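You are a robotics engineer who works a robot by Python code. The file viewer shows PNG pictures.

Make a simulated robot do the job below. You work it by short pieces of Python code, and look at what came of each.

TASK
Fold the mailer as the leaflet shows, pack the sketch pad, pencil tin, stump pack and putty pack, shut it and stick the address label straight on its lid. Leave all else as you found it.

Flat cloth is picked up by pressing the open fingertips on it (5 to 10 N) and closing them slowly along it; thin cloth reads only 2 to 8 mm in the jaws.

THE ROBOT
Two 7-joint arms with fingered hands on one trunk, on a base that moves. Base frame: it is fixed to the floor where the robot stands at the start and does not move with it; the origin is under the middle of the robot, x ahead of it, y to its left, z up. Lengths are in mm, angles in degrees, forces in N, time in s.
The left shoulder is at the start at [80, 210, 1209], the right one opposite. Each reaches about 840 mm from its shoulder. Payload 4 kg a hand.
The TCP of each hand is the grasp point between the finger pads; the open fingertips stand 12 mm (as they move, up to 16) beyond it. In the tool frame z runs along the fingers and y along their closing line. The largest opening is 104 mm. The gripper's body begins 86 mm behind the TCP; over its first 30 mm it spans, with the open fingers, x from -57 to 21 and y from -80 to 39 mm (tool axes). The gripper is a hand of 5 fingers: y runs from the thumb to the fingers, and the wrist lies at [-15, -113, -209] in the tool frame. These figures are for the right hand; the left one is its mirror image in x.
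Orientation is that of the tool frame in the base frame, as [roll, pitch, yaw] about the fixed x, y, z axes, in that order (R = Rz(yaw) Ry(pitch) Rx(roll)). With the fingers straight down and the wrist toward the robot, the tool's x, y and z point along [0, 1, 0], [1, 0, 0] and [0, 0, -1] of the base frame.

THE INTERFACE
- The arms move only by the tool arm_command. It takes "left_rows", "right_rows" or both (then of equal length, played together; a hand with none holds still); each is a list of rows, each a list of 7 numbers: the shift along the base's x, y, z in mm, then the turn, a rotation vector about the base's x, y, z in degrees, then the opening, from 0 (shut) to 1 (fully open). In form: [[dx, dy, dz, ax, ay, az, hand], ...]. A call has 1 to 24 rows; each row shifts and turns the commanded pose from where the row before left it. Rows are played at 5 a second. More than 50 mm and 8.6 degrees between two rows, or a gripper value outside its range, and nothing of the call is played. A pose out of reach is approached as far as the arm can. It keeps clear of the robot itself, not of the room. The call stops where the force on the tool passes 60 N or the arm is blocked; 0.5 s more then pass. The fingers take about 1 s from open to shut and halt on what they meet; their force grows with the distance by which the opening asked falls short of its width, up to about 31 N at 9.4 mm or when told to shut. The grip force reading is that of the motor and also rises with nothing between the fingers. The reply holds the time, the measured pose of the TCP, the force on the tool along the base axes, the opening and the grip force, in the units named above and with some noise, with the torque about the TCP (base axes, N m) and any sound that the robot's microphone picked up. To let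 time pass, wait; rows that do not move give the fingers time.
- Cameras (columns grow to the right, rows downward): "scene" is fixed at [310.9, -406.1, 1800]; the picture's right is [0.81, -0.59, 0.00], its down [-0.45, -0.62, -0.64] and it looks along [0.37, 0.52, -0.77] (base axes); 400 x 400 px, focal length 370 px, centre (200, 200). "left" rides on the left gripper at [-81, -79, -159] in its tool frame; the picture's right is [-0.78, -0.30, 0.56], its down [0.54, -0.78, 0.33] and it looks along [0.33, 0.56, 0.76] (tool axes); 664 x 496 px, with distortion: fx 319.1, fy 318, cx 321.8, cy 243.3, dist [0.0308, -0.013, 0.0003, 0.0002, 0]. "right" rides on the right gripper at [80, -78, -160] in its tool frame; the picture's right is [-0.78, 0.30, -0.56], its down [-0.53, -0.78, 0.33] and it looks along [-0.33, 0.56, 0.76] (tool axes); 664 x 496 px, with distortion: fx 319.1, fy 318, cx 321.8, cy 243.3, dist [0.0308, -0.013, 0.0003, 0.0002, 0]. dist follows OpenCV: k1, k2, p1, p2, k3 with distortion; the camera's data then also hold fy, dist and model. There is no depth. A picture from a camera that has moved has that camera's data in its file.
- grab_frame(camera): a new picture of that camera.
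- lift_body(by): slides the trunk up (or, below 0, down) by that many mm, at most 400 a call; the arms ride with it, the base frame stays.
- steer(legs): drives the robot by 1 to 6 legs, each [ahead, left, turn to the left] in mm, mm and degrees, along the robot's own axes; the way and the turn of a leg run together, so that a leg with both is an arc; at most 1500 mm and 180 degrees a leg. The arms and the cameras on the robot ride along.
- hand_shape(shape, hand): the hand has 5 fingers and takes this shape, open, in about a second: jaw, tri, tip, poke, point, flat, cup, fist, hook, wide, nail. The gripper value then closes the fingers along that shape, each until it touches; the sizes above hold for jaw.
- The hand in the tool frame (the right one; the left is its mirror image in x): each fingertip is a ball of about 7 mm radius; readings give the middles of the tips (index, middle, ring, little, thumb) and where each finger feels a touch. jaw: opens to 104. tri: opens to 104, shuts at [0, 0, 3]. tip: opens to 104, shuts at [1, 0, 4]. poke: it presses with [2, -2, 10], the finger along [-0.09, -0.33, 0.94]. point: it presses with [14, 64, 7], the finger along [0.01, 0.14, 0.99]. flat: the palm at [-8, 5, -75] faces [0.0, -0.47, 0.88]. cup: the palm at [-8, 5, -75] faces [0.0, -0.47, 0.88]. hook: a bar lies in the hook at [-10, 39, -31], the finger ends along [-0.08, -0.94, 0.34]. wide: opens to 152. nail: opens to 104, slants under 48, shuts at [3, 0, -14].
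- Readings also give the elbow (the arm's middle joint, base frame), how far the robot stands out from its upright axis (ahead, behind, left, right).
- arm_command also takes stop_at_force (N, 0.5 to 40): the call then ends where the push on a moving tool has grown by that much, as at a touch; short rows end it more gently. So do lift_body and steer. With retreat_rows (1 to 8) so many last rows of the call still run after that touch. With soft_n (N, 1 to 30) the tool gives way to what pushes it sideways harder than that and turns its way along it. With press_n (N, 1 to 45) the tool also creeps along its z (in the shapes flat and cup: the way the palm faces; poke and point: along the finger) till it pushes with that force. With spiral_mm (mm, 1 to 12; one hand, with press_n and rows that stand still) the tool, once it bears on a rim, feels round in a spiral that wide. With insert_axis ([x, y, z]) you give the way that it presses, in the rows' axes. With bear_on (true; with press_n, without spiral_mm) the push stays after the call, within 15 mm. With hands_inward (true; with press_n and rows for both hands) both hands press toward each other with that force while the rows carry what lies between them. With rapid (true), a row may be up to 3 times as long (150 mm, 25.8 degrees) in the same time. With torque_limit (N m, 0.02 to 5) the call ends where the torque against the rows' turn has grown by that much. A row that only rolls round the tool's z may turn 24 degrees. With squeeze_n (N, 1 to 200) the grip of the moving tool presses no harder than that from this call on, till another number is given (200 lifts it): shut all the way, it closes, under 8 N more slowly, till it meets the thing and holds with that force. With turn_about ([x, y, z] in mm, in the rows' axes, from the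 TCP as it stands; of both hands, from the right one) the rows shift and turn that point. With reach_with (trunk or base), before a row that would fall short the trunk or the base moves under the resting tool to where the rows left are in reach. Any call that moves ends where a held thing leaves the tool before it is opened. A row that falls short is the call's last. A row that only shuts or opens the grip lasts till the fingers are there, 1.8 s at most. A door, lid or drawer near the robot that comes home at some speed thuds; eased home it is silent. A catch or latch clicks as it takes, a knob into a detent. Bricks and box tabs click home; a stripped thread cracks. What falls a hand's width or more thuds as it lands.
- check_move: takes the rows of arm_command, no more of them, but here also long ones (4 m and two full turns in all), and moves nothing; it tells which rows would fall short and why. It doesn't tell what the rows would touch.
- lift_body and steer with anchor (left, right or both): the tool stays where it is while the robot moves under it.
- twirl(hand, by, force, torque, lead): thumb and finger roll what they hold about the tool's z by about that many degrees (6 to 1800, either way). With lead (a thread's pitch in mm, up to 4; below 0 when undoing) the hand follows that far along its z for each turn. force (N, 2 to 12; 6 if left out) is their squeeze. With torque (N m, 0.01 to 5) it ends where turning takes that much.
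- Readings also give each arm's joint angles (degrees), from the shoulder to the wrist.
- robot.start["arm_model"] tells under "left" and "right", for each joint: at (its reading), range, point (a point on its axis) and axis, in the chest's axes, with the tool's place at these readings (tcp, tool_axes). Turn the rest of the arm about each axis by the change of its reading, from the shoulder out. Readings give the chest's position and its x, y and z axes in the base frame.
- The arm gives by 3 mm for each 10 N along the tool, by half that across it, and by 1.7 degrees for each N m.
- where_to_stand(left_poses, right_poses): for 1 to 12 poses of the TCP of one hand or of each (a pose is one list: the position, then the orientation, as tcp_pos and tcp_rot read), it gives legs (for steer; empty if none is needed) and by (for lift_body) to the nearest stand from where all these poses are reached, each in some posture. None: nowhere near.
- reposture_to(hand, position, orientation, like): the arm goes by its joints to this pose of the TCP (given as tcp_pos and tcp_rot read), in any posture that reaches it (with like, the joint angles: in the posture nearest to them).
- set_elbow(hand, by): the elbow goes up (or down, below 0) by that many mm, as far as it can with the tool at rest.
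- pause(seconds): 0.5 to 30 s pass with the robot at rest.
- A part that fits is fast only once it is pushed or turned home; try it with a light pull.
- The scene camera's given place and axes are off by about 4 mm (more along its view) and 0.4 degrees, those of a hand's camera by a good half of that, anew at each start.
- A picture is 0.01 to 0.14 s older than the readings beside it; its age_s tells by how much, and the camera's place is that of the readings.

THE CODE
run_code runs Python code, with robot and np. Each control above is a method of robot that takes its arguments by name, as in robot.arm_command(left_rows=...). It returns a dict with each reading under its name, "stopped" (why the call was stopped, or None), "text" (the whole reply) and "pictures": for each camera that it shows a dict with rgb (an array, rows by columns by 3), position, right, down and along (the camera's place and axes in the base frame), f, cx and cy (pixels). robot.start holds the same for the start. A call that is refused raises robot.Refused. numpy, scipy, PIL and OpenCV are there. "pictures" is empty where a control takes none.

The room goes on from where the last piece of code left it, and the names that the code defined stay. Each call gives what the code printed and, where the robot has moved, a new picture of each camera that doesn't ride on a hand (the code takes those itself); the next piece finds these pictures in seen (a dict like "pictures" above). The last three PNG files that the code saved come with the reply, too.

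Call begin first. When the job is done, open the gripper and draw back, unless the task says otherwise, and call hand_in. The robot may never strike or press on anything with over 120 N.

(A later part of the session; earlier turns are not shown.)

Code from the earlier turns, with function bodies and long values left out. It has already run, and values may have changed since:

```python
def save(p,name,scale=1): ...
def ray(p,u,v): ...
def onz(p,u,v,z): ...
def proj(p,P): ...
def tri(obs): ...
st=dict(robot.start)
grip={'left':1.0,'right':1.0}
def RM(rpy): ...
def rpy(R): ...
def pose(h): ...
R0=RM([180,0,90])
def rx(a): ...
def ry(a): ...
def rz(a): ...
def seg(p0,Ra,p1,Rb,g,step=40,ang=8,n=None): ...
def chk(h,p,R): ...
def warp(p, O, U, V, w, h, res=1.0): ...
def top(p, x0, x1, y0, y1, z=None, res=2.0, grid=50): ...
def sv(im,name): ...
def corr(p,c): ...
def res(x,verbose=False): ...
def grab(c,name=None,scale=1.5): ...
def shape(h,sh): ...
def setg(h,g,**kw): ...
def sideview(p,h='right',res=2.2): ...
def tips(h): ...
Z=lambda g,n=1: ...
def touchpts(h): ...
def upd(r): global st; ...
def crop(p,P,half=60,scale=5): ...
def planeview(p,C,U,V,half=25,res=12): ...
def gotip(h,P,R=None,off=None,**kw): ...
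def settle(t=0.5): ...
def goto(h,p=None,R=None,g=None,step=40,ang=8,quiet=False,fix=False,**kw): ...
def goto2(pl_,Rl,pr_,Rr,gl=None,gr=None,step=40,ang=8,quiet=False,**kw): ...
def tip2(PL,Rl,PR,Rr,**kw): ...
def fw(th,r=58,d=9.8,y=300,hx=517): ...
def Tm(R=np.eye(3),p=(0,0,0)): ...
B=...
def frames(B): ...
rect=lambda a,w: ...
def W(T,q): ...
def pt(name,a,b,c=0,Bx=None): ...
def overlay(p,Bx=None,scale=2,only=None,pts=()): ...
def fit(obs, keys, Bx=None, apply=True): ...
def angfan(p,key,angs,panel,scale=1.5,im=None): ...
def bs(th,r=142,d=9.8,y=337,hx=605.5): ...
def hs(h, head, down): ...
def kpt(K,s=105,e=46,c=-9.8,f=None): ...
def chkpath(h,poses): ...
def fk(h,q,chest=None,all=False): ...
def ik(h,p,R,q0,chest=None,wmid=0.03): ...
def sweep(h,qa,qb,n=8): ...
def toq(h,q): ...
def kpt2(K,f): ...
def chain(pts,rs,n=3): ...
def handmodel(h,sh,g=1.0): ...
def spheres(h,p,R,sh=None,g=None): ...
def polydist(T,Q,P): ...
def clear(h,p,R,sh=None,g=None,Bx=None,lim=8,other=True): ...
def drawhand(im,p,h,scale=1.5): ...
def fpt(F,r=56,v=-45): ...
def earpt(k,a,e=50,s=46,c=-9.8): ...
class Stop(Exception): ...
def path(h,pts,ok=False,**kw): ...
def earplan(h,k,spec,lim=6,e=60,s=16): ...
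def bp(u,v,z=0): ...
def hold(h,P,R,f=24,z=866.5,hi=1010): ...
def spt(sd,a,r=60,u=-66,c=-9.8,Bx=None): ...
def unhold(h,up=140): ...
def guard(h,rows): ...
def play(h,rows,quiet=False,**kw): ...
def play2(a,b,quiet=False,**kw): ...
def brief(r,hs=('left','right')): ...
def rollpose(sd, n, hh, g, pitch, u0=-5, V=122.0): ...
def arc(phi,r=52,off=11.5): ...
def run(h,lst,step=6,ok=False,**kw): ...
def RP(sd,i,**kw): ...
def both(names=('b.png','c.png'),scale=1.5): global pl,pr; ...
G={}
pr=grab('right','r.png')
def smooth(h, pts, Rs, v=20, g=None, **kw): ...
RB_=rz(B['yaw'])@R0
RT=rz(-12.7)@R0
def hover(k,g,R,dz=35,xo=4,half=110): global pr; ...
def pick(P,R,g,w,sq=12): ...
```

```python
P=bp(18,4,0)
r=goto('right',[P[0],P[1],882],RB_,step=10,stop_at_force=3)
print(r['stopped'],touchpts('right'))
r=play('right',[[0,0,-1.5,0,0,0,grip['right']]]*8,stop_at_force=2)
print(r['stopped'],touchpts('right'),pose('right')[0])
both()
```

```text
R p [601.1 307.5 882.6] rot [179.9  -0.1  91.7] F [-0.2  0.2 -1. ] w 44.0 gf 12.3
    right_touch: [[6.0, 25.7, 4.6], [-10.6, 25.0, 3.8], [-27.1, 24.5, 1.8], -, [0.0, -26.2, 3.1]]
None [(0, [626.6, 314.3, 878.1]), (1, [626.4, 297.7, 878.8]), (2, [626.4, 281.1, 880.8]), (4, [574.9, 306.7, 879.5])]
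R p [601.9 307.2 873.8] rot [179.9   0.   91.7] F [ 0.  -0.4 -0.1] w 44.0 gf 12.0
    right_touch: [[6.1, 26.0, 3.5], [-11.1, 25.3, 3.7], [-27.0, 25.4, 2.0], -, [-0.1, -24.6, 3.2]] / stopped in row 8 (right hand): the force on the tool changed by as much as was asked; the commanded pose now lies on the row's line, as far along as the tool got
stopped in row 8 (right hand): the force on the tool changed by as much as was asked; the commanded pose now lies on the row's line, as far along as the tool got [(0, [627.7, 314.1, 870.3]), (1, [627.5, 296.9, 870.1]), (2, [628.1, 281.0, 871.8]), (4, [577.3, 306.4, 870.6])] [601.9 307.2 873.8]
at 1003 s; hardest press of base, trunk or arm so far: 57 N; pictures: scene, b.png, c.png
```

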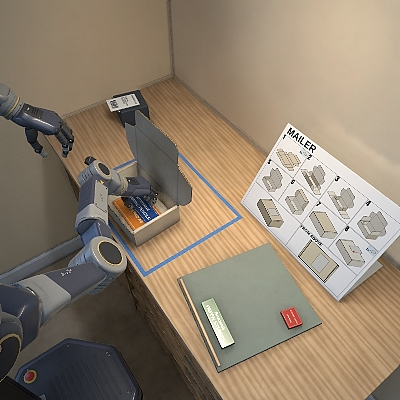

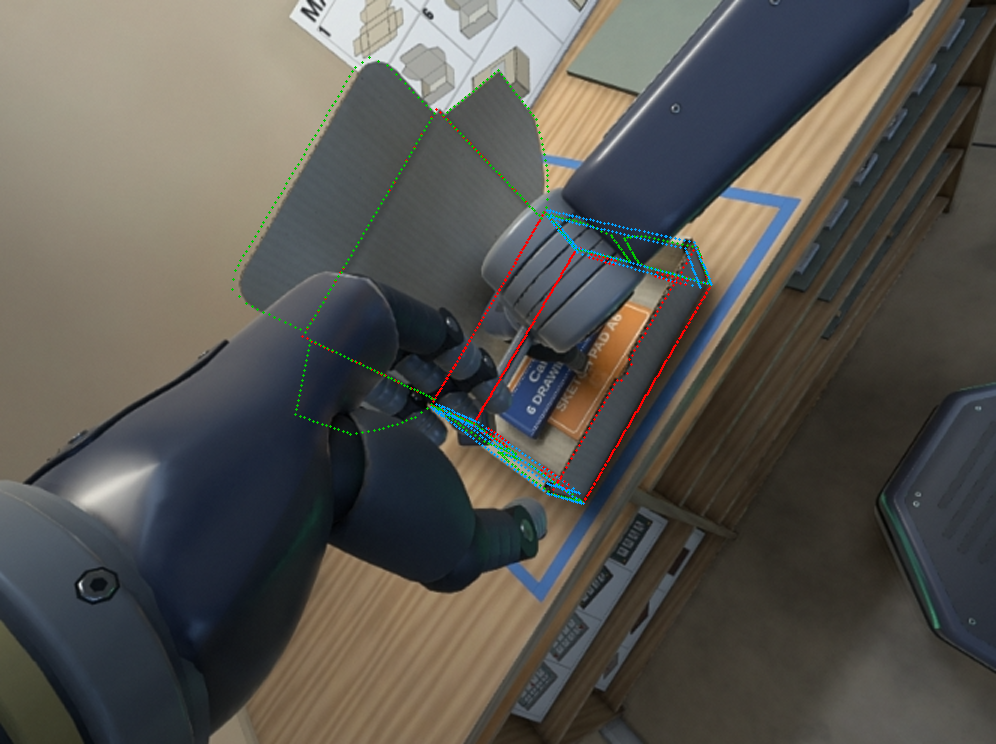

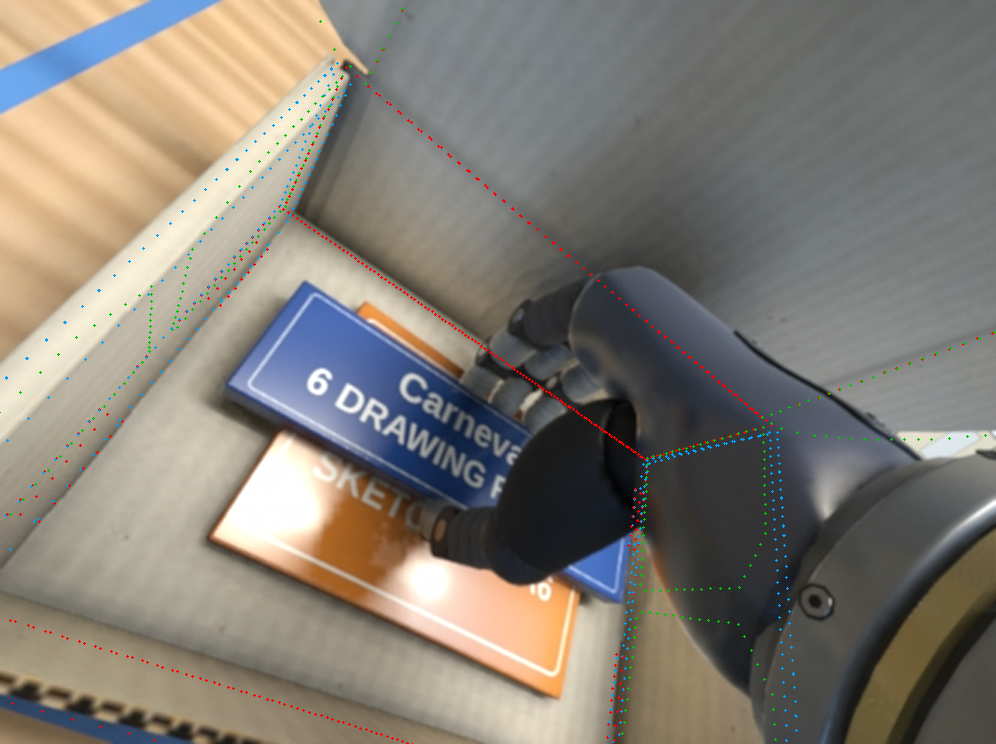

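```python
def tobox(P): 
    T=frames(B)['base'];return (np.linalg.inv(T)@np.r_[P,1])[:3]
for uv in((306,282),(224,386),(617,600)):print(tobox(onz(pr,uv[0]/1.5,uv[1]/1.5,873.5)))
play('right',Z(0.58,5),squeeze_n=200)
play('right',[[0,0,8,0,0,0,0.58]]*3+[[0,0,22,0,0,0,0.58]]*3)
both()
sv(top(pr,490,690,160,440,z=873.5,res=3),'a.png')
```

```text
[40.8 92.2 21.2]
[-8.  93.8 21.2]
[ -9.9 -85.5  21.2]
R p [602.  307.3 873.8] rot [179.8  -0.1  91.7] F [-0.6  0.3  0. ] w 60.5 gf 0.0
    left_mean force: [-0.04, -0.09, 0.11] / right_mean force: [-0.16, 0.21, -0.19]
R p [601.5 306.2 962.8] rot [179.9  -0.1  91.7] F [-0.8 -0.4 -0.6] w 60.5 gf 0.1
at 1007 s; hardest press of base, trunk or arm so far: 57 N; pictures: scene, b.png, c.png, a.png
```

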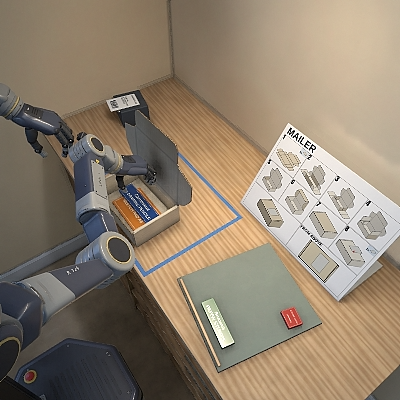

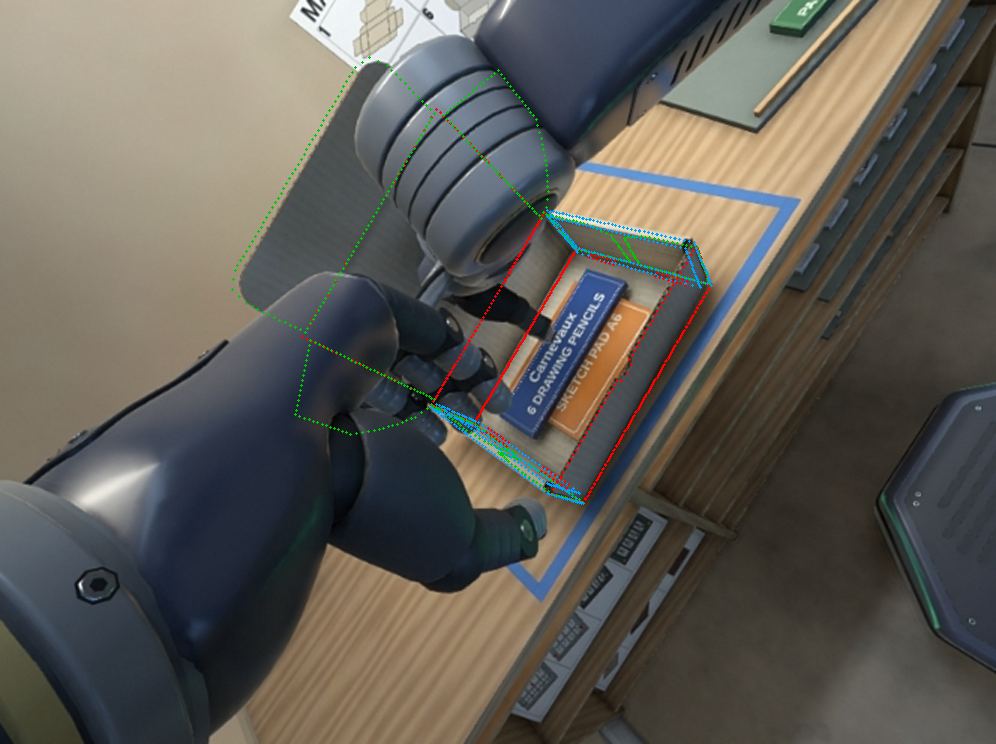

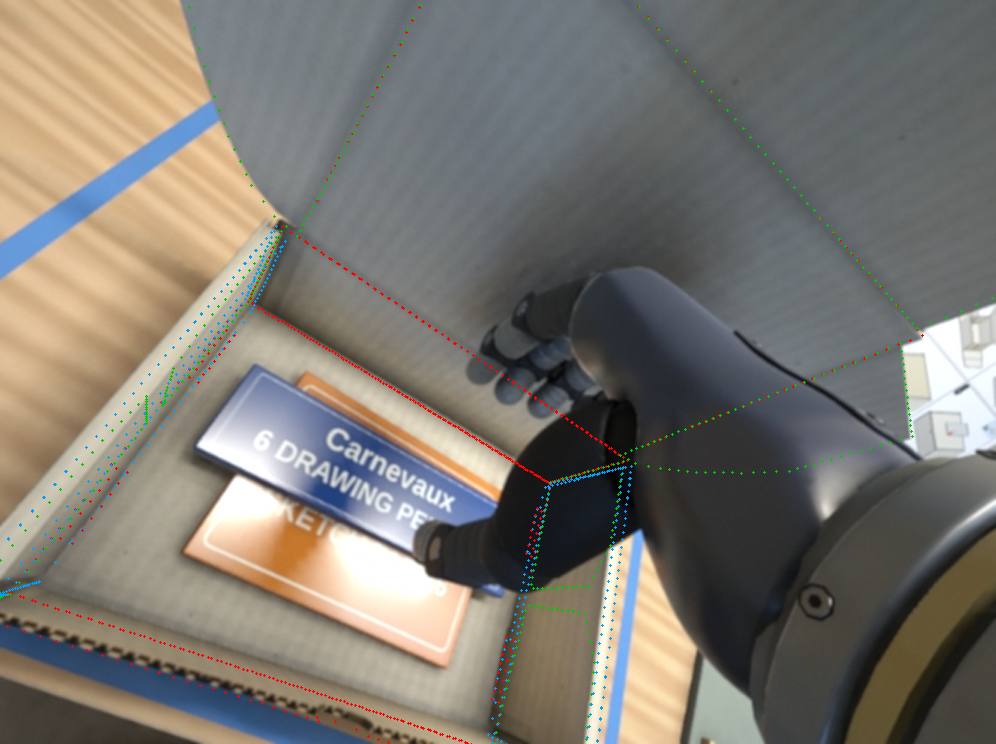

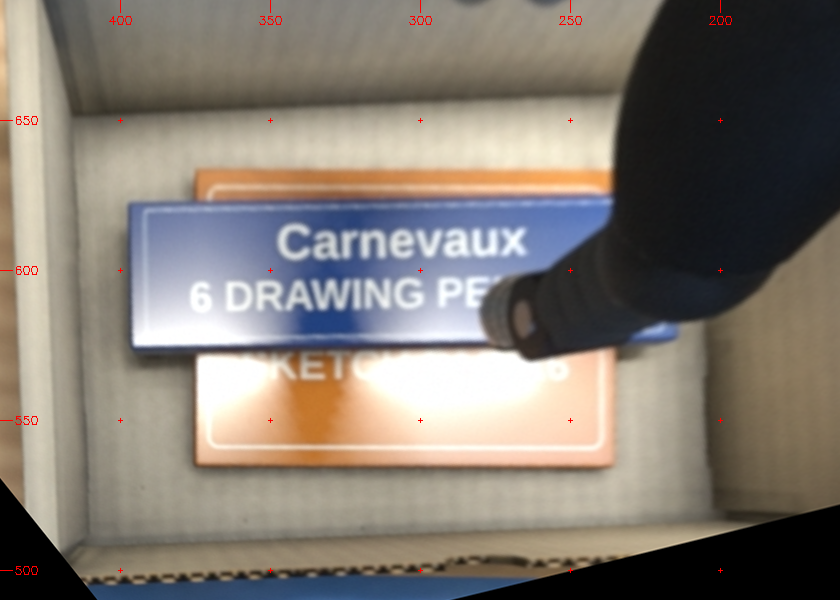

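```python
Rs_=rz(G['stump']['yaw'])@R0
smooth('right',[(590,290,975),(580,0,975),(566,-150,940)],[RB_,R0,Rs_],v=40,g=0.6)
pr=grab('right','c.png')
sv(top(pr,490,690,-260,-40,z=869.8,res=3),'a.png')
```

```text
R p [ 564.8 -149.7  939.7] rot [-179.8    0.1   76.4] F [-0.6 -0.5  0. ] w 62.3 gf 0.0
at 1012 s; hardest press of base, trunk or arm so far: 57 N; pictures: scene, c.png, a.png
```

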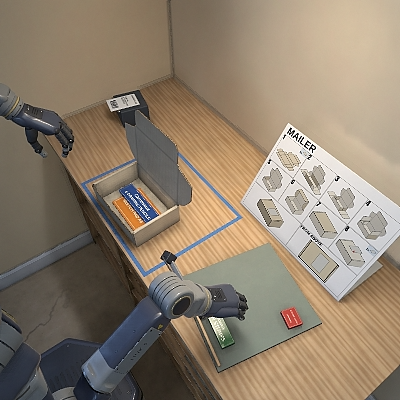

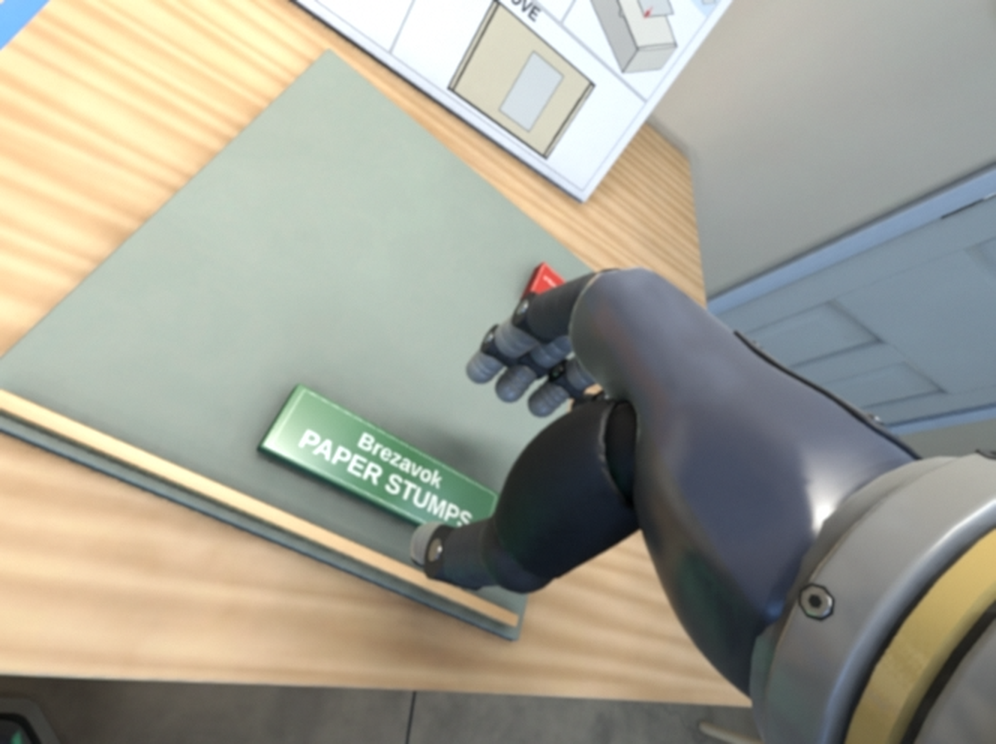

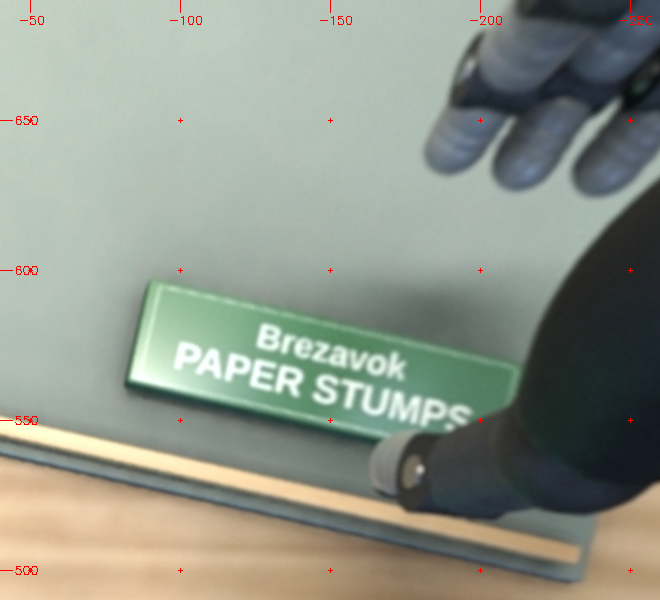

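```python
hover('stump',0.45,Rs_,dz=25,xo=3)
print(pose('right')[0],tips('right'))
```

```text
[ 569.4 -147.4  896.7] [[ 600.3 -148.7  892.6]
 [ 595.9 -165.2  893.8]
 [ 592.9 -181.6  896.8]
 [ 592.1 -196.3  909.4]
 [ 539.1 -139.8  893.5]]
at 1014 s; hardest press of base, trunk or arm so far: 57 N; pictures: scene, a.png
```

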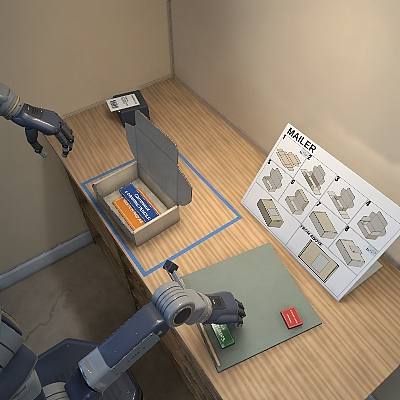

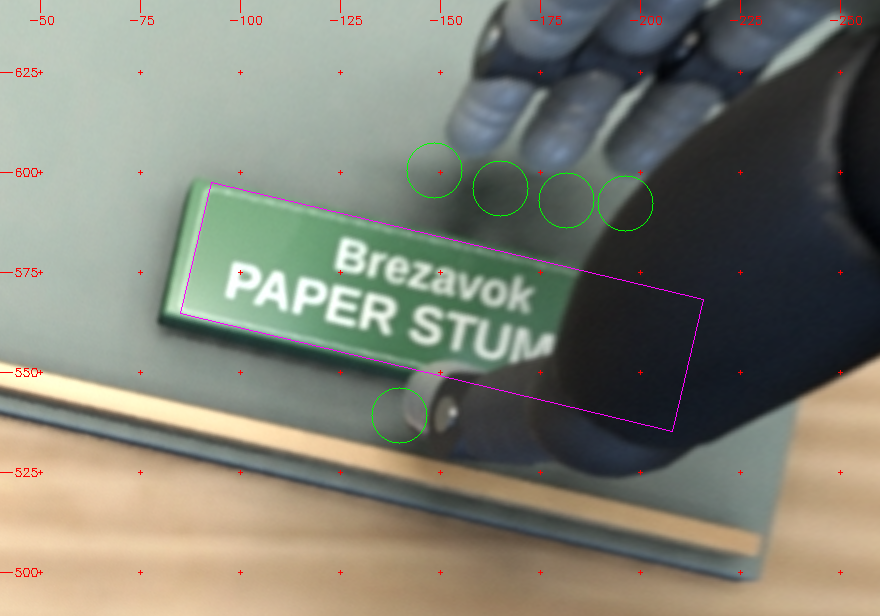

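```python
pick([568.2,-147.3],Rs_,0.45,34,12)
pr=grab('right','c.png')
```

```text
R p [ 565.9 -149.4  873.7] rot [-180.    -0.1   76.4] F [ 0.8 -0.7  1. ] w 45.7 gf 0.1
    right_touch: [-, -, -, -, [2.8, -36.5, 7.0]] / stopped in row 4 (right hand): the force on the tool changed by as much as was asked; the commanded pose now lies on the row's line, as far along as the tool got
[(4, [531.1, -138.1, 866.7])]
R p [ 566.8 -147.9  875. ] rot [179.9  -0.1  76.4] F [-0.2 -0.2  1.2] w 29.9 gf 12.2
    left_mean force: [-0.01, -0.19, -0.03] / right_mean force: [0.35, -0.16, 0.55] / right_touch: [[5.4, 17.5, 4.7], [-10.7, 17.3, 5.3], [-26.8, 18.7, 4.4], -, [1.0, -18.4, 4.6]]
[[5.9, 17.8, 4.9], [-11.4, 17.6, 4.6], [-28.3, 17.6, 5.9], None, [0.5, -17.9, 5.2]] -0.44 29.8 11.8 [0.01, -0.01, 0.01]
[[5.9, 17.7, 5.7], [-10.7, 18.8, 5.1], [-28.7, 17.6, 6.2], None, [-0.5, -18.5, 4.6]] -0.11 29.8 11.9 [0.02, -0.03, 0.03]
[[5.4, 18.0, 4.0], [-11.9, 18.2, 4.7], [-30.4, 17.1, 6.8], None, [-0.5, -18.3, 4.6]] -0.31 30.8 11.8 [0.02, 0.02, 0.01]
at 1024 s; hardest press of base, trunk or arm so far: 57 N; pictures: scene, c.png
```

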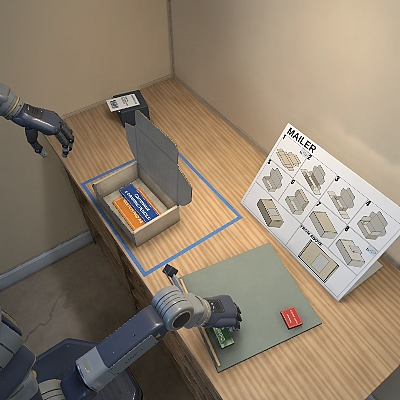

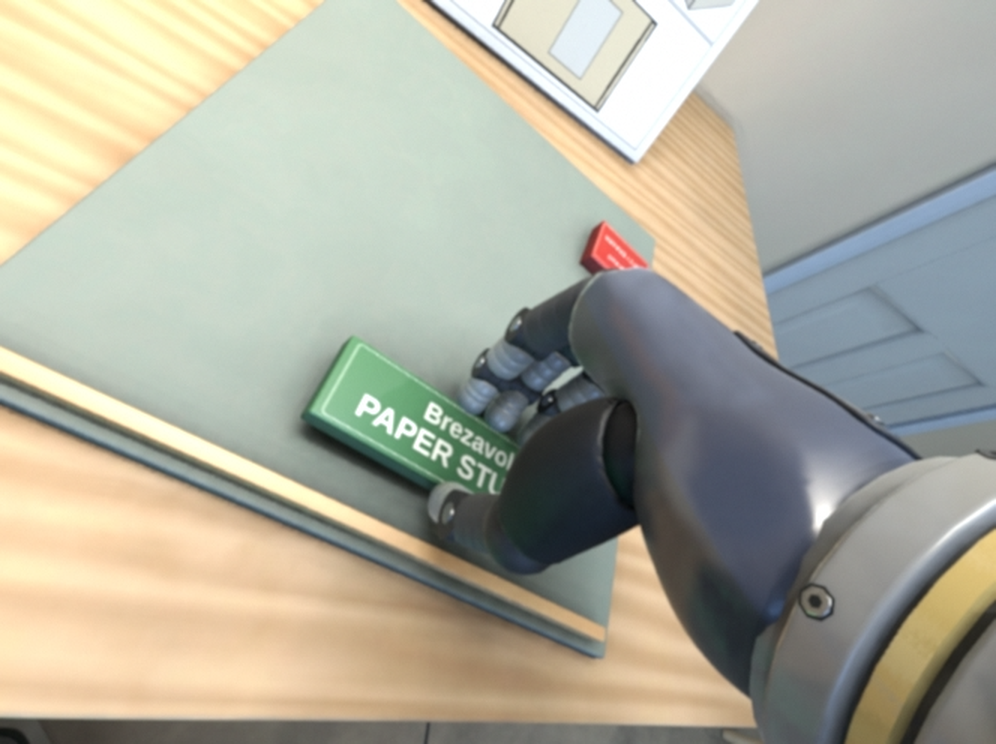

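```python
play('right',[[0,0,-2,0,0,0,grip['right']]]*3,stop_at_force=2)
play('right',Z(0.38,5),squeeze_n=200)
print(pose('right')[0],tips('right'))
r=play('right',[[0.2,0,-1.2,0,0,0,0.38]]*7,stop_at_force=2);print(touchpts('right'))
play('right',[[0,0,0.8,0,0,0,0.38]],quiet=True)
play('right',Z(22/104,6),squeeze_n=12)
play('right',[[0,0,2,0,0,0,grip['right']]]*3,quiet=True)
for i in range(3):
    settle(1.2);print(st.get('right_touch'),st['right_mean force'][2],st['right_gripper_width'],st['right_gripper_force'],st['right_torque'])
pr=grab('right','c.png')
```

```text
R p [ 566.9 -148.6  874.1] rot [179.9  -0.2  76.4] F [0.8 0.1 3.1] w 29.7 gf 5.3
    right_touch: [[5.2, 17.8, 7.0], [-10.6, 18.4, 7.4], -, -, [0.6, -17.5, 4.1]] / stopped in row 3 (right hand): the force on the tool changed by as much as was asked; the commanded pose now lies on the row's line, as far along as the tool got
R p [ 566.1 -149.8  875.5] rot [-180.    -0.2   76.4] F [ 0.4 -0.7 -0.4] w 38.6 gf 0.1
    left_mean force: [0.09, -0.02, 0.05] / right_mean force: [0.21, -0.28, 0.64]
[ 566.1 -149.8  875.5] [[ 593.2 -150.8  870.8]
 [ 588.4 -166.7  871.7]
 [ 585.2 -183.5  875.7]
 [ 585.8 -198.5  886.8]
 [ 539.  -143.2  872.6]]
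R p [ 567.5 -150.3  870.8] rot [-180.    -0.2   76.5] F [-0.6  0.1  0.7] w 38.7 gf 0.1
    right_touch: [-, -, -, -, [4.1, -32.3, 11.3]] / stopped in row 7 (right hand): the force on the tool changed by as much as was asked; the commanded pose now lies on the row's line, as far along as the tool got
[(4, [537.1, -138.7, 859.5])]
R p [ 567.1 -150.   871.3] rot [-180.    -0.2   76.4] F [-0.2  0.2  0.1] w 30.7 gf 12.0
    left_mean force: [-0.18, -0.05, 0.14] / right_mean force: [0.01, 0.09, 0.22] / right_touch: [[6.1, 19.1, 4.5], [-11.3, 18.0, 4.0], [-27.7, 16.9, 2.0], -, [-0.1, -16.7, 3.2]]
[[6.4, 18.3, 4.1], [-11.0, 17.4, 3.6], [-28.5, 17.6, 2.1], None, [-1.4, -17.8, 3.4]] -0.36 29.0 12.0 [-0.02, -0.01, -0.02]
[[5.6, 18.8, 4.0], [-11.2, 17.4, 3.8], [-28.7, 16.5, 2.1], None, [-1.0, -18.7, 2.3]] -0.1 29.5 12.4 [0.02, -0.04, -0.01]
[[6.2, 18.2, 3.7], [-11.2, 17.5, 4.4], [-28.3, 17.7, 1.4], None, [0.3, -18.1, 2.1]] -0.38 29.4 12.3 [-0.01, -0.01, 0.0]
at 1036 s; hardest press of base, trunk or arm so far: 57 N; pictures: scene, c.png
```

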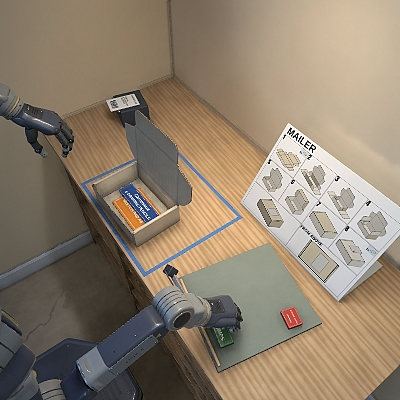

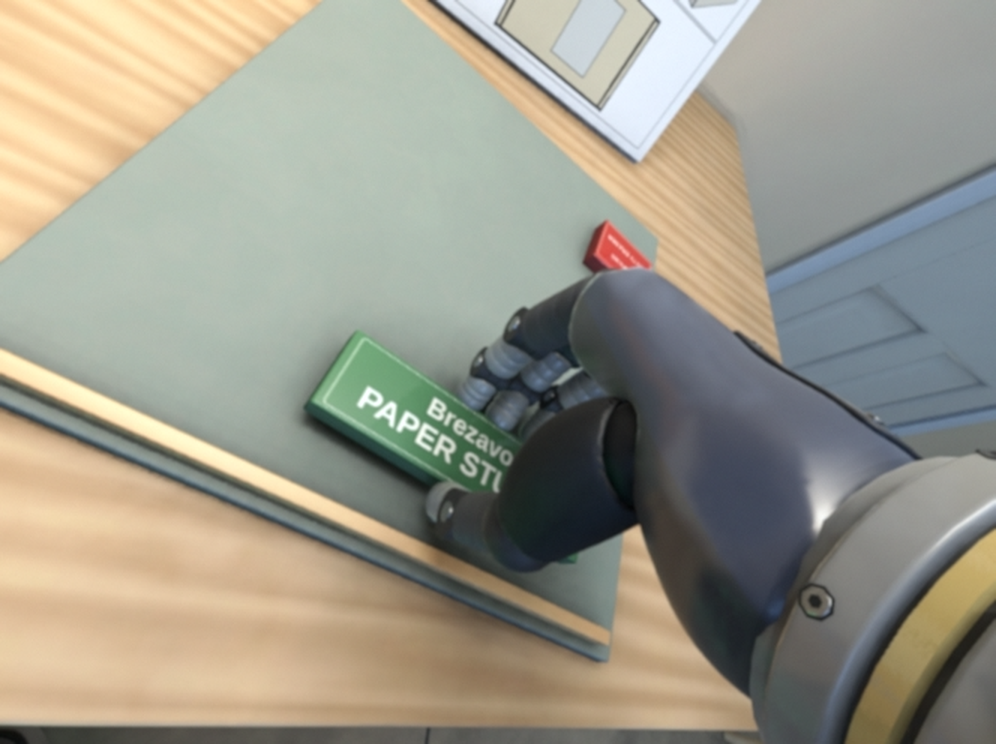

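```python
p=pose('right')[0];P=bp(17,2,0)
smooth('right',[(p[0],p[1],965),(585,0,970),(590,295,970),(P[0],P[1],945)],[Rs_,R0,RB_,RB_],v=28)
settle(0.8);print(st.get('right_touch'),st['right_gripper_width'])
r=goto('right',[P[0],P[1],895],RB_,step=8,stop_at_force=3)
print(r['stopped'],touchpts('right'))
both()
```

```text
R p [603.1 303.6 944.2] rot [179.9   0.3  92. ] F [-0.2 -0.6 -0.2] w 30.8 gf 12.0
    right_touch: [[5.6, 18.2, 4.4], [-10.0, 18.4, 2.5], [-26.4, 17.2, 2.4], -, [-0.1, -17.7, 2.7]]
[[5.8, 18.2, 3.8], [-9.7, 17.9, 2.4], [-26.9, 17.9, 2.1], None, [0.7, -18.1, 3.3]] 30.8
R p [601.8 303.7 895. ] rot [179.9   0.2  92. ] F [-0.4 -0.6  0.4] w 30.8 gf 12.4
    right_touch: [[6.0, 18.2, 3.7], [-9.7, 17.4, 3.2], [-27.3, 16.5, 3.1], -, [-0.7, -17.8, 3.0]]
None [(0, [619.8, 310.3, 891.3]), (1, [619.5, 294.6, 891.9]), (2, [619.2, 277.0, 892.0]), (4, [584.0, 302.4, 892.0])]
at 1048 s; hardest press of base, trunk or arm so far: 57 N; pictures: scene, b.png, c.png
```

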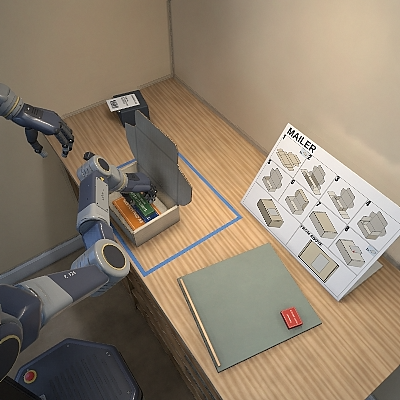

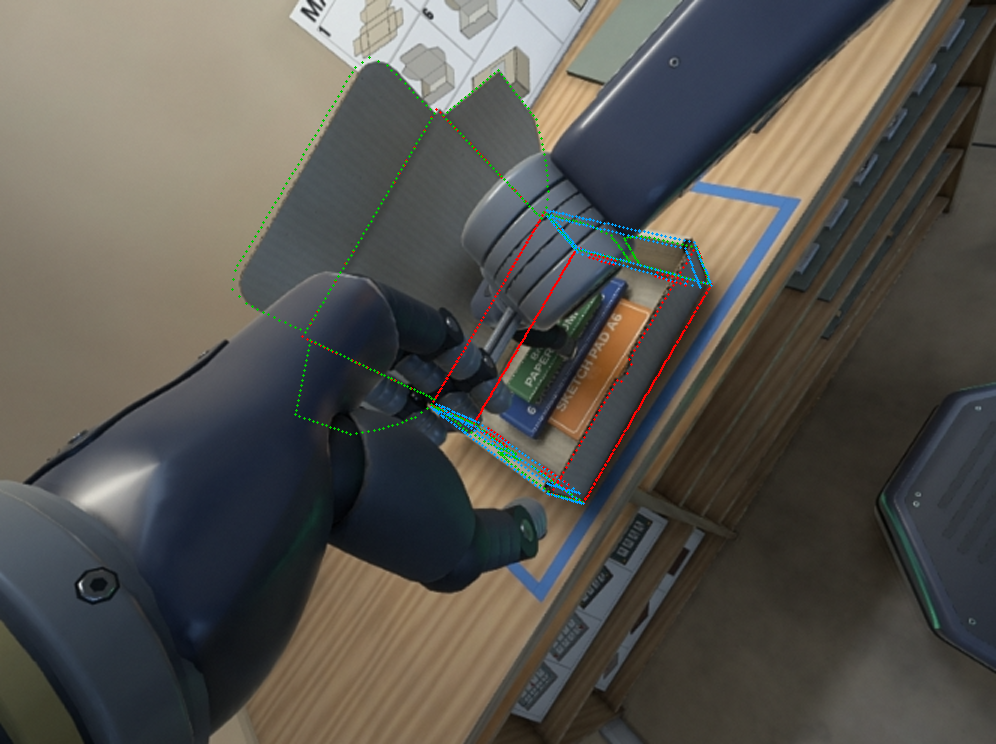

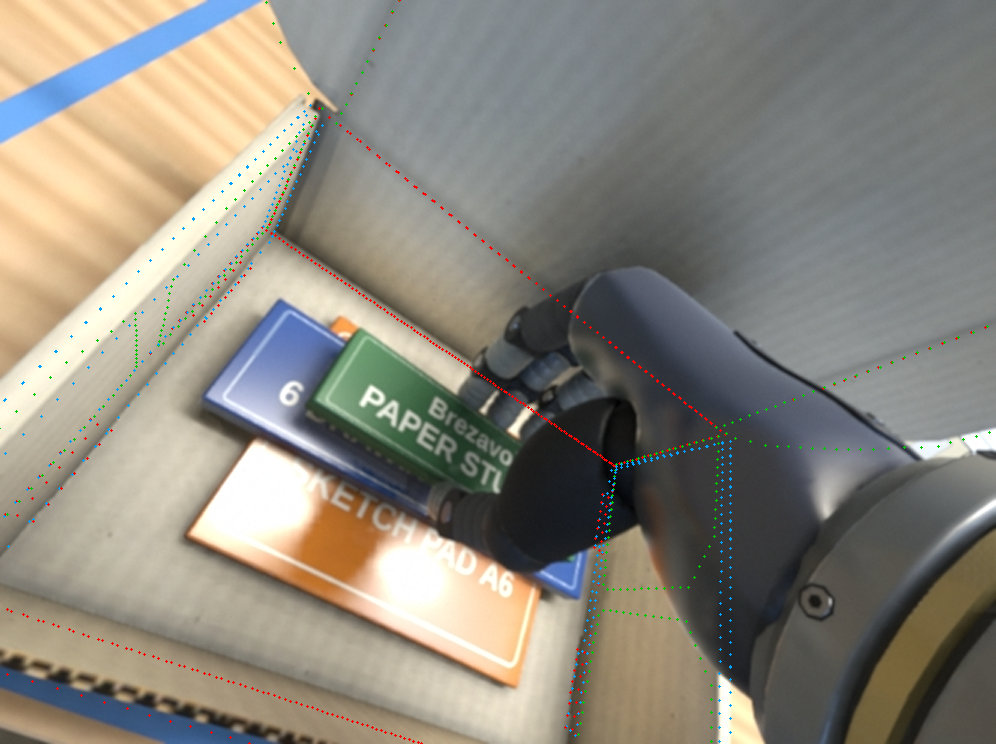

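```python
r=play('right',[[0,0,-1.5,0,0,0,grip['right']]]*8,stop_at_force=2)
play('right',Z(0.45,5),squeeze_n=200)
play('right',[[0,0,8,0,0,0,0.45]]*3+[[0,0,20,0,0,0,0.45]]*3)
pr=grab('right');sv(top(pr,490,690,160,440,z=886,res=3),'b.png')
Rp_=rz(G['putty']['yaw'])@R0
chkpath('right',[((590,0,975),R0),((725,-254,940),Rp_),((725,-254,870),Rp_)])
for hd in (70,50):
    Rq=rz(hd)@R0
    print(hd);chkpath('right',[((590,0,975),R0),((725,-254,940),Rq),((725,-254,870),Rq)])
P=bp(-33,0,0)
for hd in (91.7,1.7):
  for sh in ('jaw','tri','tip'):
    print(hd,sh,clear('right',[P[0],P[1],876],rz(hd)@R0,sh,0.55))
print(pose('right'))
```

```text
R p [601.8 304.4 884.7] rot [179.8   0.2  92. ] F [ 0.7 -0.6  1.8] w 30.7 gf 12.0
    right_touch: [[6.0, 17.9, 4.0], [-11.4, 17.4, 3.1], [-26.9, 16.7, 2.1], -, [0.1, -17.9, 3.0]]
R p [601.7 303.2 883.4] rot [179.9   0.2  92. ] F [ 0.7  0.5 -0.1] w 46.7 gf 0.0
    left_mean force: [-0.02, -0.06, -0.07] / right_mean force: [-0.03, -0.2, 0.63]
R p [603.8 302.8 966.8] rot [179.9   0.2  92. ] F [0.3 0.3 0. ] w 46.7 gf 0.1
every row is in reach
right 
70
right hand would fall short: row 2, 3 (row 2: joint 4 at its end (1 is at the shoulder); short by 9.0 mm and 2.0 degrees; the last pose is in reach with the trunk moved by -150.0 mm; with reach_with the robot looks for a place from which the rows are in reach)
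right 
50
every row is in reach
right 
91.7 jaw []
91.7 tri []
91.7 tip []
1.7 jaw [('thumb', 'F', 1)]
1.7 tri [('thumb', 'F', 1)]
1.7 tip [('thumb', 'F', 1)]
(array([603.8, 302.8, 966.8]), array([[-0.,  1.,  0.],
       [ 1.,  0., -0.],
       [-0.,  0., -1.]]))
at 1053 s; hardest press of base, trunk or arm so far: 57 N; pictures: scene, b.png
```

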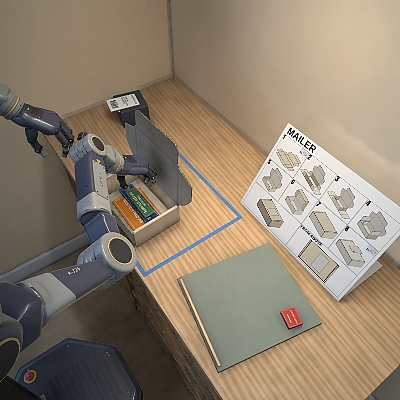

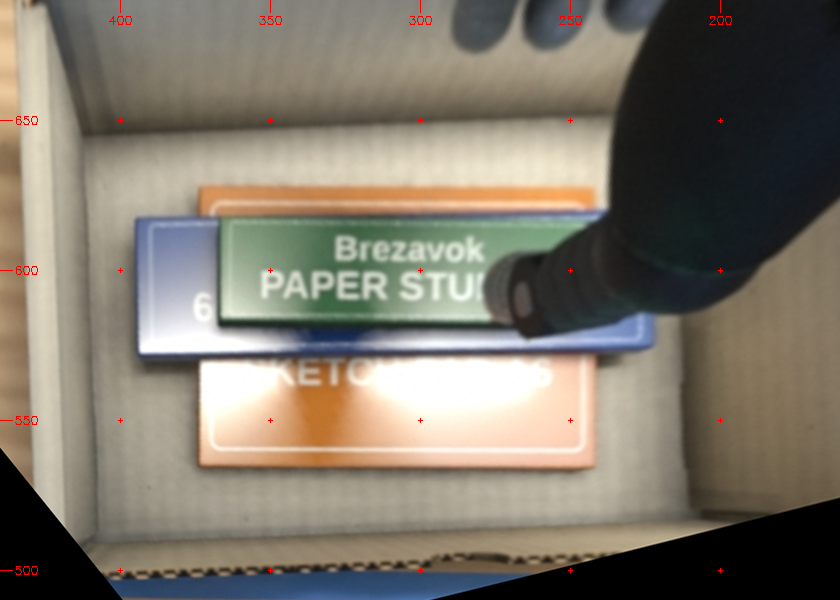

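```python
smooth('right',[(590,295,985),(590,0,1070)],[RB_,rz(20)@R0],v=40)
r=upd(robot.lift_body(by=-70));print(r['stopped'],pose('right')[0],pose('left')[0],st['chest'] if 'chest' in st else [k for k in st])
shape('right','tri')
Rq=rz(G['putty']['yaw']+90)@R0
P=bp(-31,0,0)
chkpath('right',[((725,-254,940),Rq),((725,-254,870),Rq),((725,-254,960),Rq),((560,0,975),rz(91.7)@R0),((P[0],P[1],975),rz(91.7)@R0),((P[0],P[1],876),rz(91.7)@R0)])
print(tips('right')-pose('right')[0])
```

```text
R p [ 588.7   -0.7 1068. ] rot [179.9  -0.5 109.5] F [-0.1 -0.3 -0.1] w 46.7 gf 0.0
None [ 588.8   -0.1 1000.2] [ 427.2  379.3 1061.3] ['stopped', 'text', 'clock', 'left_tcp_pos', 'left_tcp_rot', 'left_force', 'left_torque', 'left_gripper_width', 'left_gripper_force', 'left_shape', 'left_fingertips', 'left_joint angles', 'left_elbow', 'right_tcp_pos', 'right_tcp_rot', 'right_force', 'right_torque', 'right_gripper_width', 'right_gripper_force', 'right_shape', 'right_fingertips', 'right_joint angles', 'right_elbow', 'trunk travel left (down, up)', 'robot x, y, heading', 'stands out', 'chest position', 'chest axes', 'pictures', 'arm_model', "left joints allow a turn about the tool's z of", 'taken', 'left hand out of reach, approached as far as the arm can', "right joints allow a turn about the tool's z of", 'left_mean force', 'right_mean force', 'stopped in row 9 (left hand)', 'left_still pressing with', 'stopped in row 15 (right hand)', 'stopped in row 5 (right hand)', 'stopped in row 6 (right hand)', 'stopped in row 10 (left hand)', 'stopped in row 6 (left hand)', 'stopped in row 7 (left hand)', 'the left forearm leant on something, up to 4 N', 'the left forearm leant on something, up to 6 N', 'stopped in row 9 (right hand)', 'stopped in row 16 (right hand)', 'right_still pressing with', 'the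 left wrist leant on something, up to 62 N', 'hardest press of base, trunk or arm so far', 'stops so far', 'stopped in row 23 (left hand)', 'the left wrist leant on something, up to 19 N', 'the left wrist leant on something, up to 8 N', 'stopped in row 4 (right hand)', 'heard', 'stopped in row 7 (right hand)', 'stopped in row 8 (right hand)', 'stopped in row 3 (right hand)']
right hand would fall short: row 2 (row 2: joint 4 at its end (1 is at the shoulder); short by 47.0 mm and 0.0 degrees; another posture of the arm reaches the last pose; with reach_with the robot looks for a place from which the rows are in reach)
right 
[[ 51.2  27.5  -3. ]
 [ 57.5  10.4  -4. ]
 [  1.4 -26.   50.9]
 [  3.7 -36.5  56.7]
 [-55.3 -19.7  -0.3]]
at 1060 s; hardest press of base, trunk or arm so far: 57 N; pictures: scene
```

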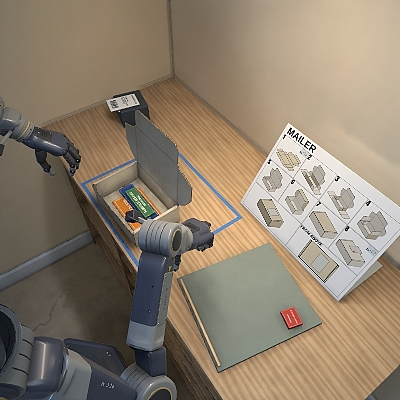

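```python
r=upd(robot.steer(legs=[[0,-130,0]]));print(r['stopped'],st['robot x, y, heading'],st['stands out'],pose('right')[0])
chkpath('right',[((725,-254,940),Rq),((725,-254,870),Rq)])
```

```text
None [82.8, -32.9, -0.8] [581.0, 270.0, 509.0, 388.0] [ 588.1 -131.4  999.3]
every row is in reach
right
at 1064 s; hardest press of base, trunk or arm so far: 57 N; pictures: scene
```

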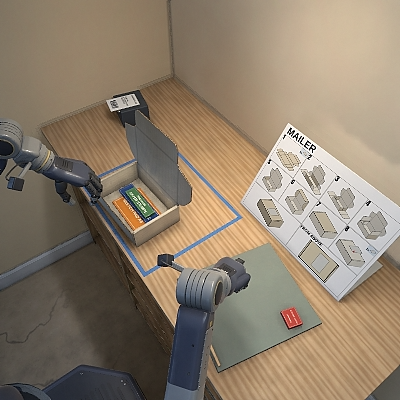

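```python
smooth('right',[(725,-254,950)],[Rq],v=35,g=0.62)
hover('putty',0.62,Rq,dz=25,xo=2.5,half=80)
save(pr,'c.png',1.5)
print(pose('right')[0],tips('right'))
```

```text
R p [ 723.3 -255.3  950.8] rot [179.8   0.  159.5] F [ 0.5 -0.5 -0.1] w 63.9 gf 0.0
[ 725.3 -254.   896.8] [[ 730.3 -214.8  892.3]
 [ 747.6 -220.2  892.8]
 [ 746.5 -268.9  951.7]
 [ 756.5 -274.2  958.9]
 [ 710.9 -292.3  894. ]]
at 1072 s; hardest press of base, trunk or arm so far: 57 N; pictures: scene, a.png, c.png
```

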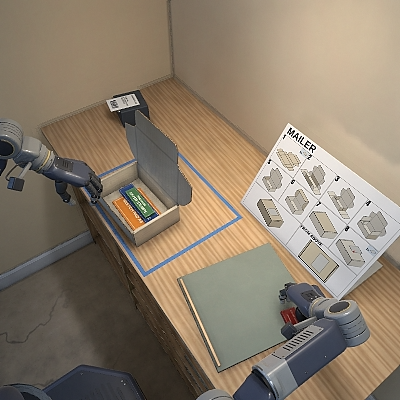

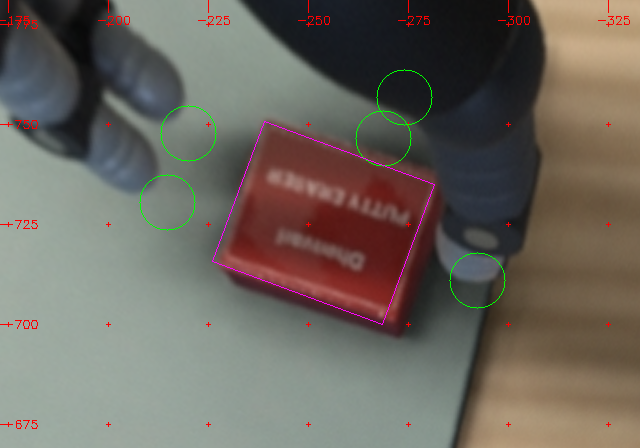

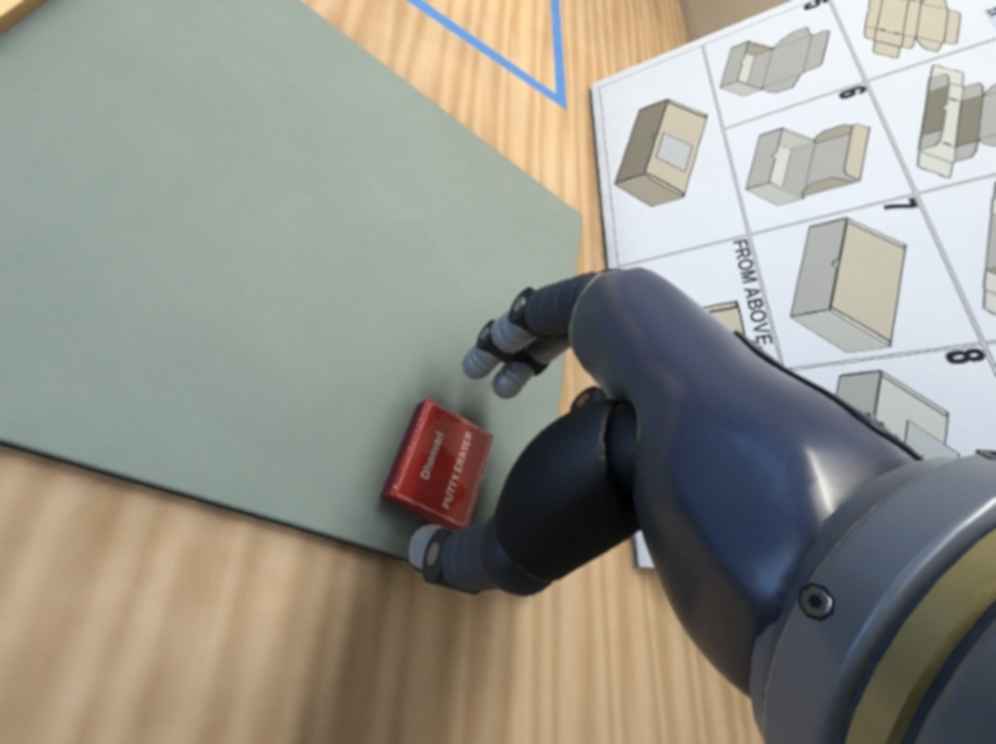

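```python
pick([723.5,-254.5],Rq,0.62,46,9)
pr=grab('right','c.png');print(pose('right')[0])
```

```text
R p [ 723.2 -251.   869.3] rot [179.8   0.  159.6] F [-0.4 -0.6  0.6] w 63.9 gf 0.0
    right_touch: [-, [-12.9, 39.6, 11.2], -, -, -] / stopped in row 7 (right hand): the force on the tool changed by as much as was asked; the commanded pose now lies on the row's line, as far along as the tool got
[(1, [749.1, -218.3, 858.2])]
R p [ 723.4 -253.   870.3] rot [179.9   0.  159.6] F [-0.2  0.   0.1] w 42.6 gf 8.9
    left_mean force: [-0.09, -0.13, 0.01] / right_mean force: [-0.01, 0.23, 0.13] / right_touch: [[9.4, 23.0, 3.2], [-8.7, 23.5, 3.8], -, -, [-0.4, -25.4, 3.8]]
[[9.3, 22.9, 4.0], [-8.9, 24.5, 4.1], None, None, [0.4, -24.9, 3.4]] -0.05 42.5 9.5 [0.0, 0.02, -0.01]
[[8.8, 22.8, 4.5], [-8.8, 23.7, 3.3], None, None, [0.3, -25.8, 3.1]] -0.35 42.5 9.1 [0.01, 0.01, -0.01]
[[8.3, 23.0, 4.7], [-8.8, 23.9, 3.7], None, None, [-0.4, -24.8, 3.2]] -0.23 42.2 8.4 [-0.01, 0.04, 0.01]
[ 722.1 -252.8  875.9]
at 1083 s; hardest press of base, trunk or arm so far: 57 N; pictures: scene, c.png
```

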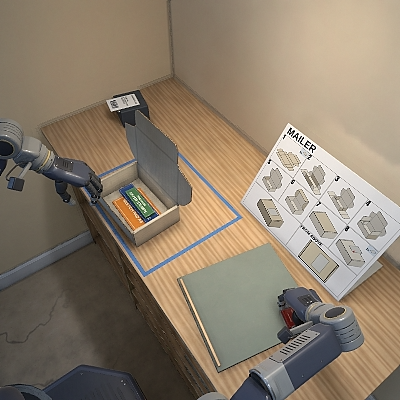

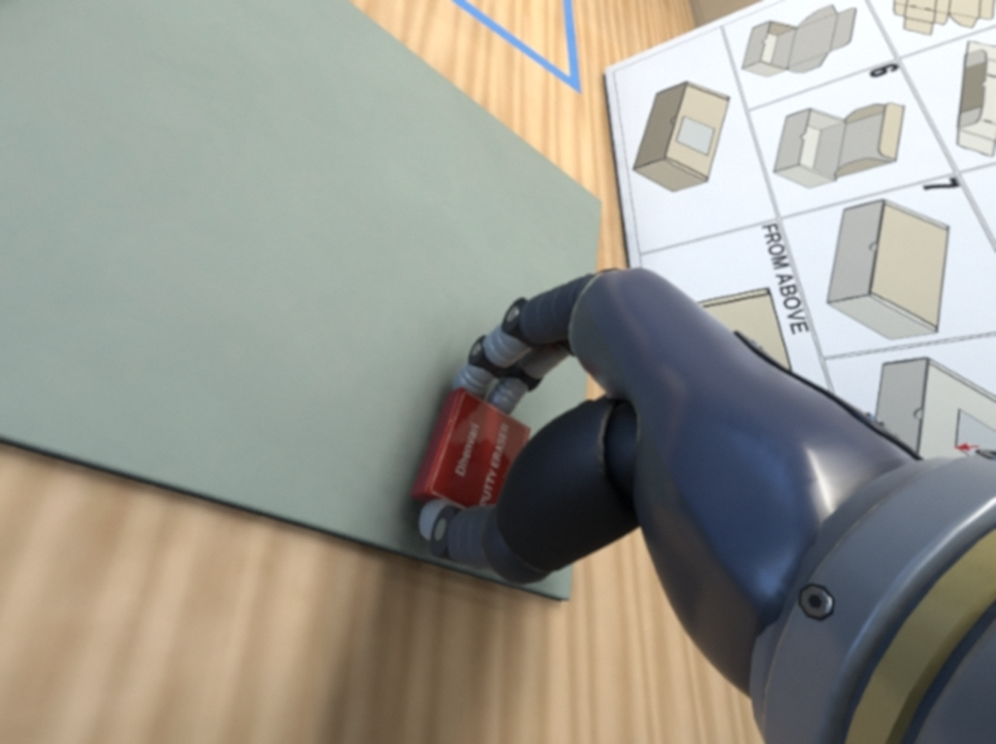

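```python
p=pose('right')[0];R9=rz(91.7)@R0
smooth('right',[(p[0],p[1],980),(560,-120,1000)],[Rq,rz(80)@R0],v=30)
r=upd(robot.steer(legs=[[0,290,0.8]]));print(r['stopped'],st['robot x, y, heading'],st['stands out'],pose('right')[0],pose('left')[0])
P=bp(-32,0,0)
chkpath('right',[((P[0],P[1],990),R9),((P[0],P[1],872),R9)])
for z in (990,950,900,874):print(clear('right',[P[0],P[1],z],R9,'tri',0.55))
```

```text
R p [ 558.9 -119.9 1000.6] rot [-179.9   -0.2  170. ] F [0.2 0.1 0.4] w 42.1 gf 9.2
    right_touch: [[9.3, 23.4, 4.9], [-9.3, 24.1, 3.9], -, -, [1.3, -24.5, 3.6]]
None [87.1, 254.7, 0.1] [541.0, 270.0, 515.0, 404.0] [561.3 173.9 999.9] [ 424.9  544.  1060.6]
every row is in reach
right 
[]
[]
[]
[]
at 1090 s; hardest press of base, trunk or arm so far: 57 N; pictures: scene
```

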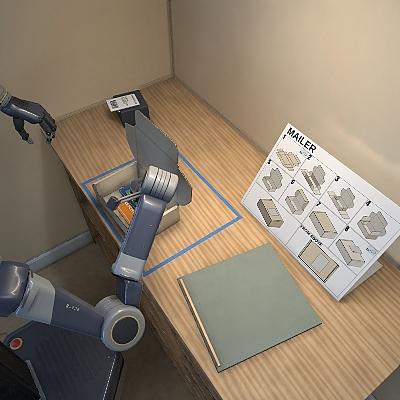

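```python
smooth('right',[(P[0],P[1],990),(P[0],P[1],935)],[R9,R9],v=25)
r=goto('right',[P[0],P[1],900],R9,step=8,stop_at_force=3)
both()
sv(top(pr,490,690,160,440,z=873.5,res=3),'a.png')
```

```text
R p [553.6 299.2 934. ] rot [ 179.9    0.  -178.4] F [ 1.  -0.6  0.4] w 42.2 gf 8.5
    right_touch: [[8.3, 22.9, 3.5], [-8.6, 23.6, 4.2], -, -, [0.1, -23.7, 2.7]]
R p [552.4 301.6 900.7] rot [ 179.9    0.  -178.4] F [-0.5 -1.4 -1.3] w 42.8 gf 9.1
    right_touch: [[8.4, 22.7, 4.4], [-8.6, 23.5, 3.7], -, -, [1.0, -24.8, 2.8]]
at 1096 s; hardest press of base, trunk or arm so far: 57 N; pictures: scene, b.png, c.png, a.png
```

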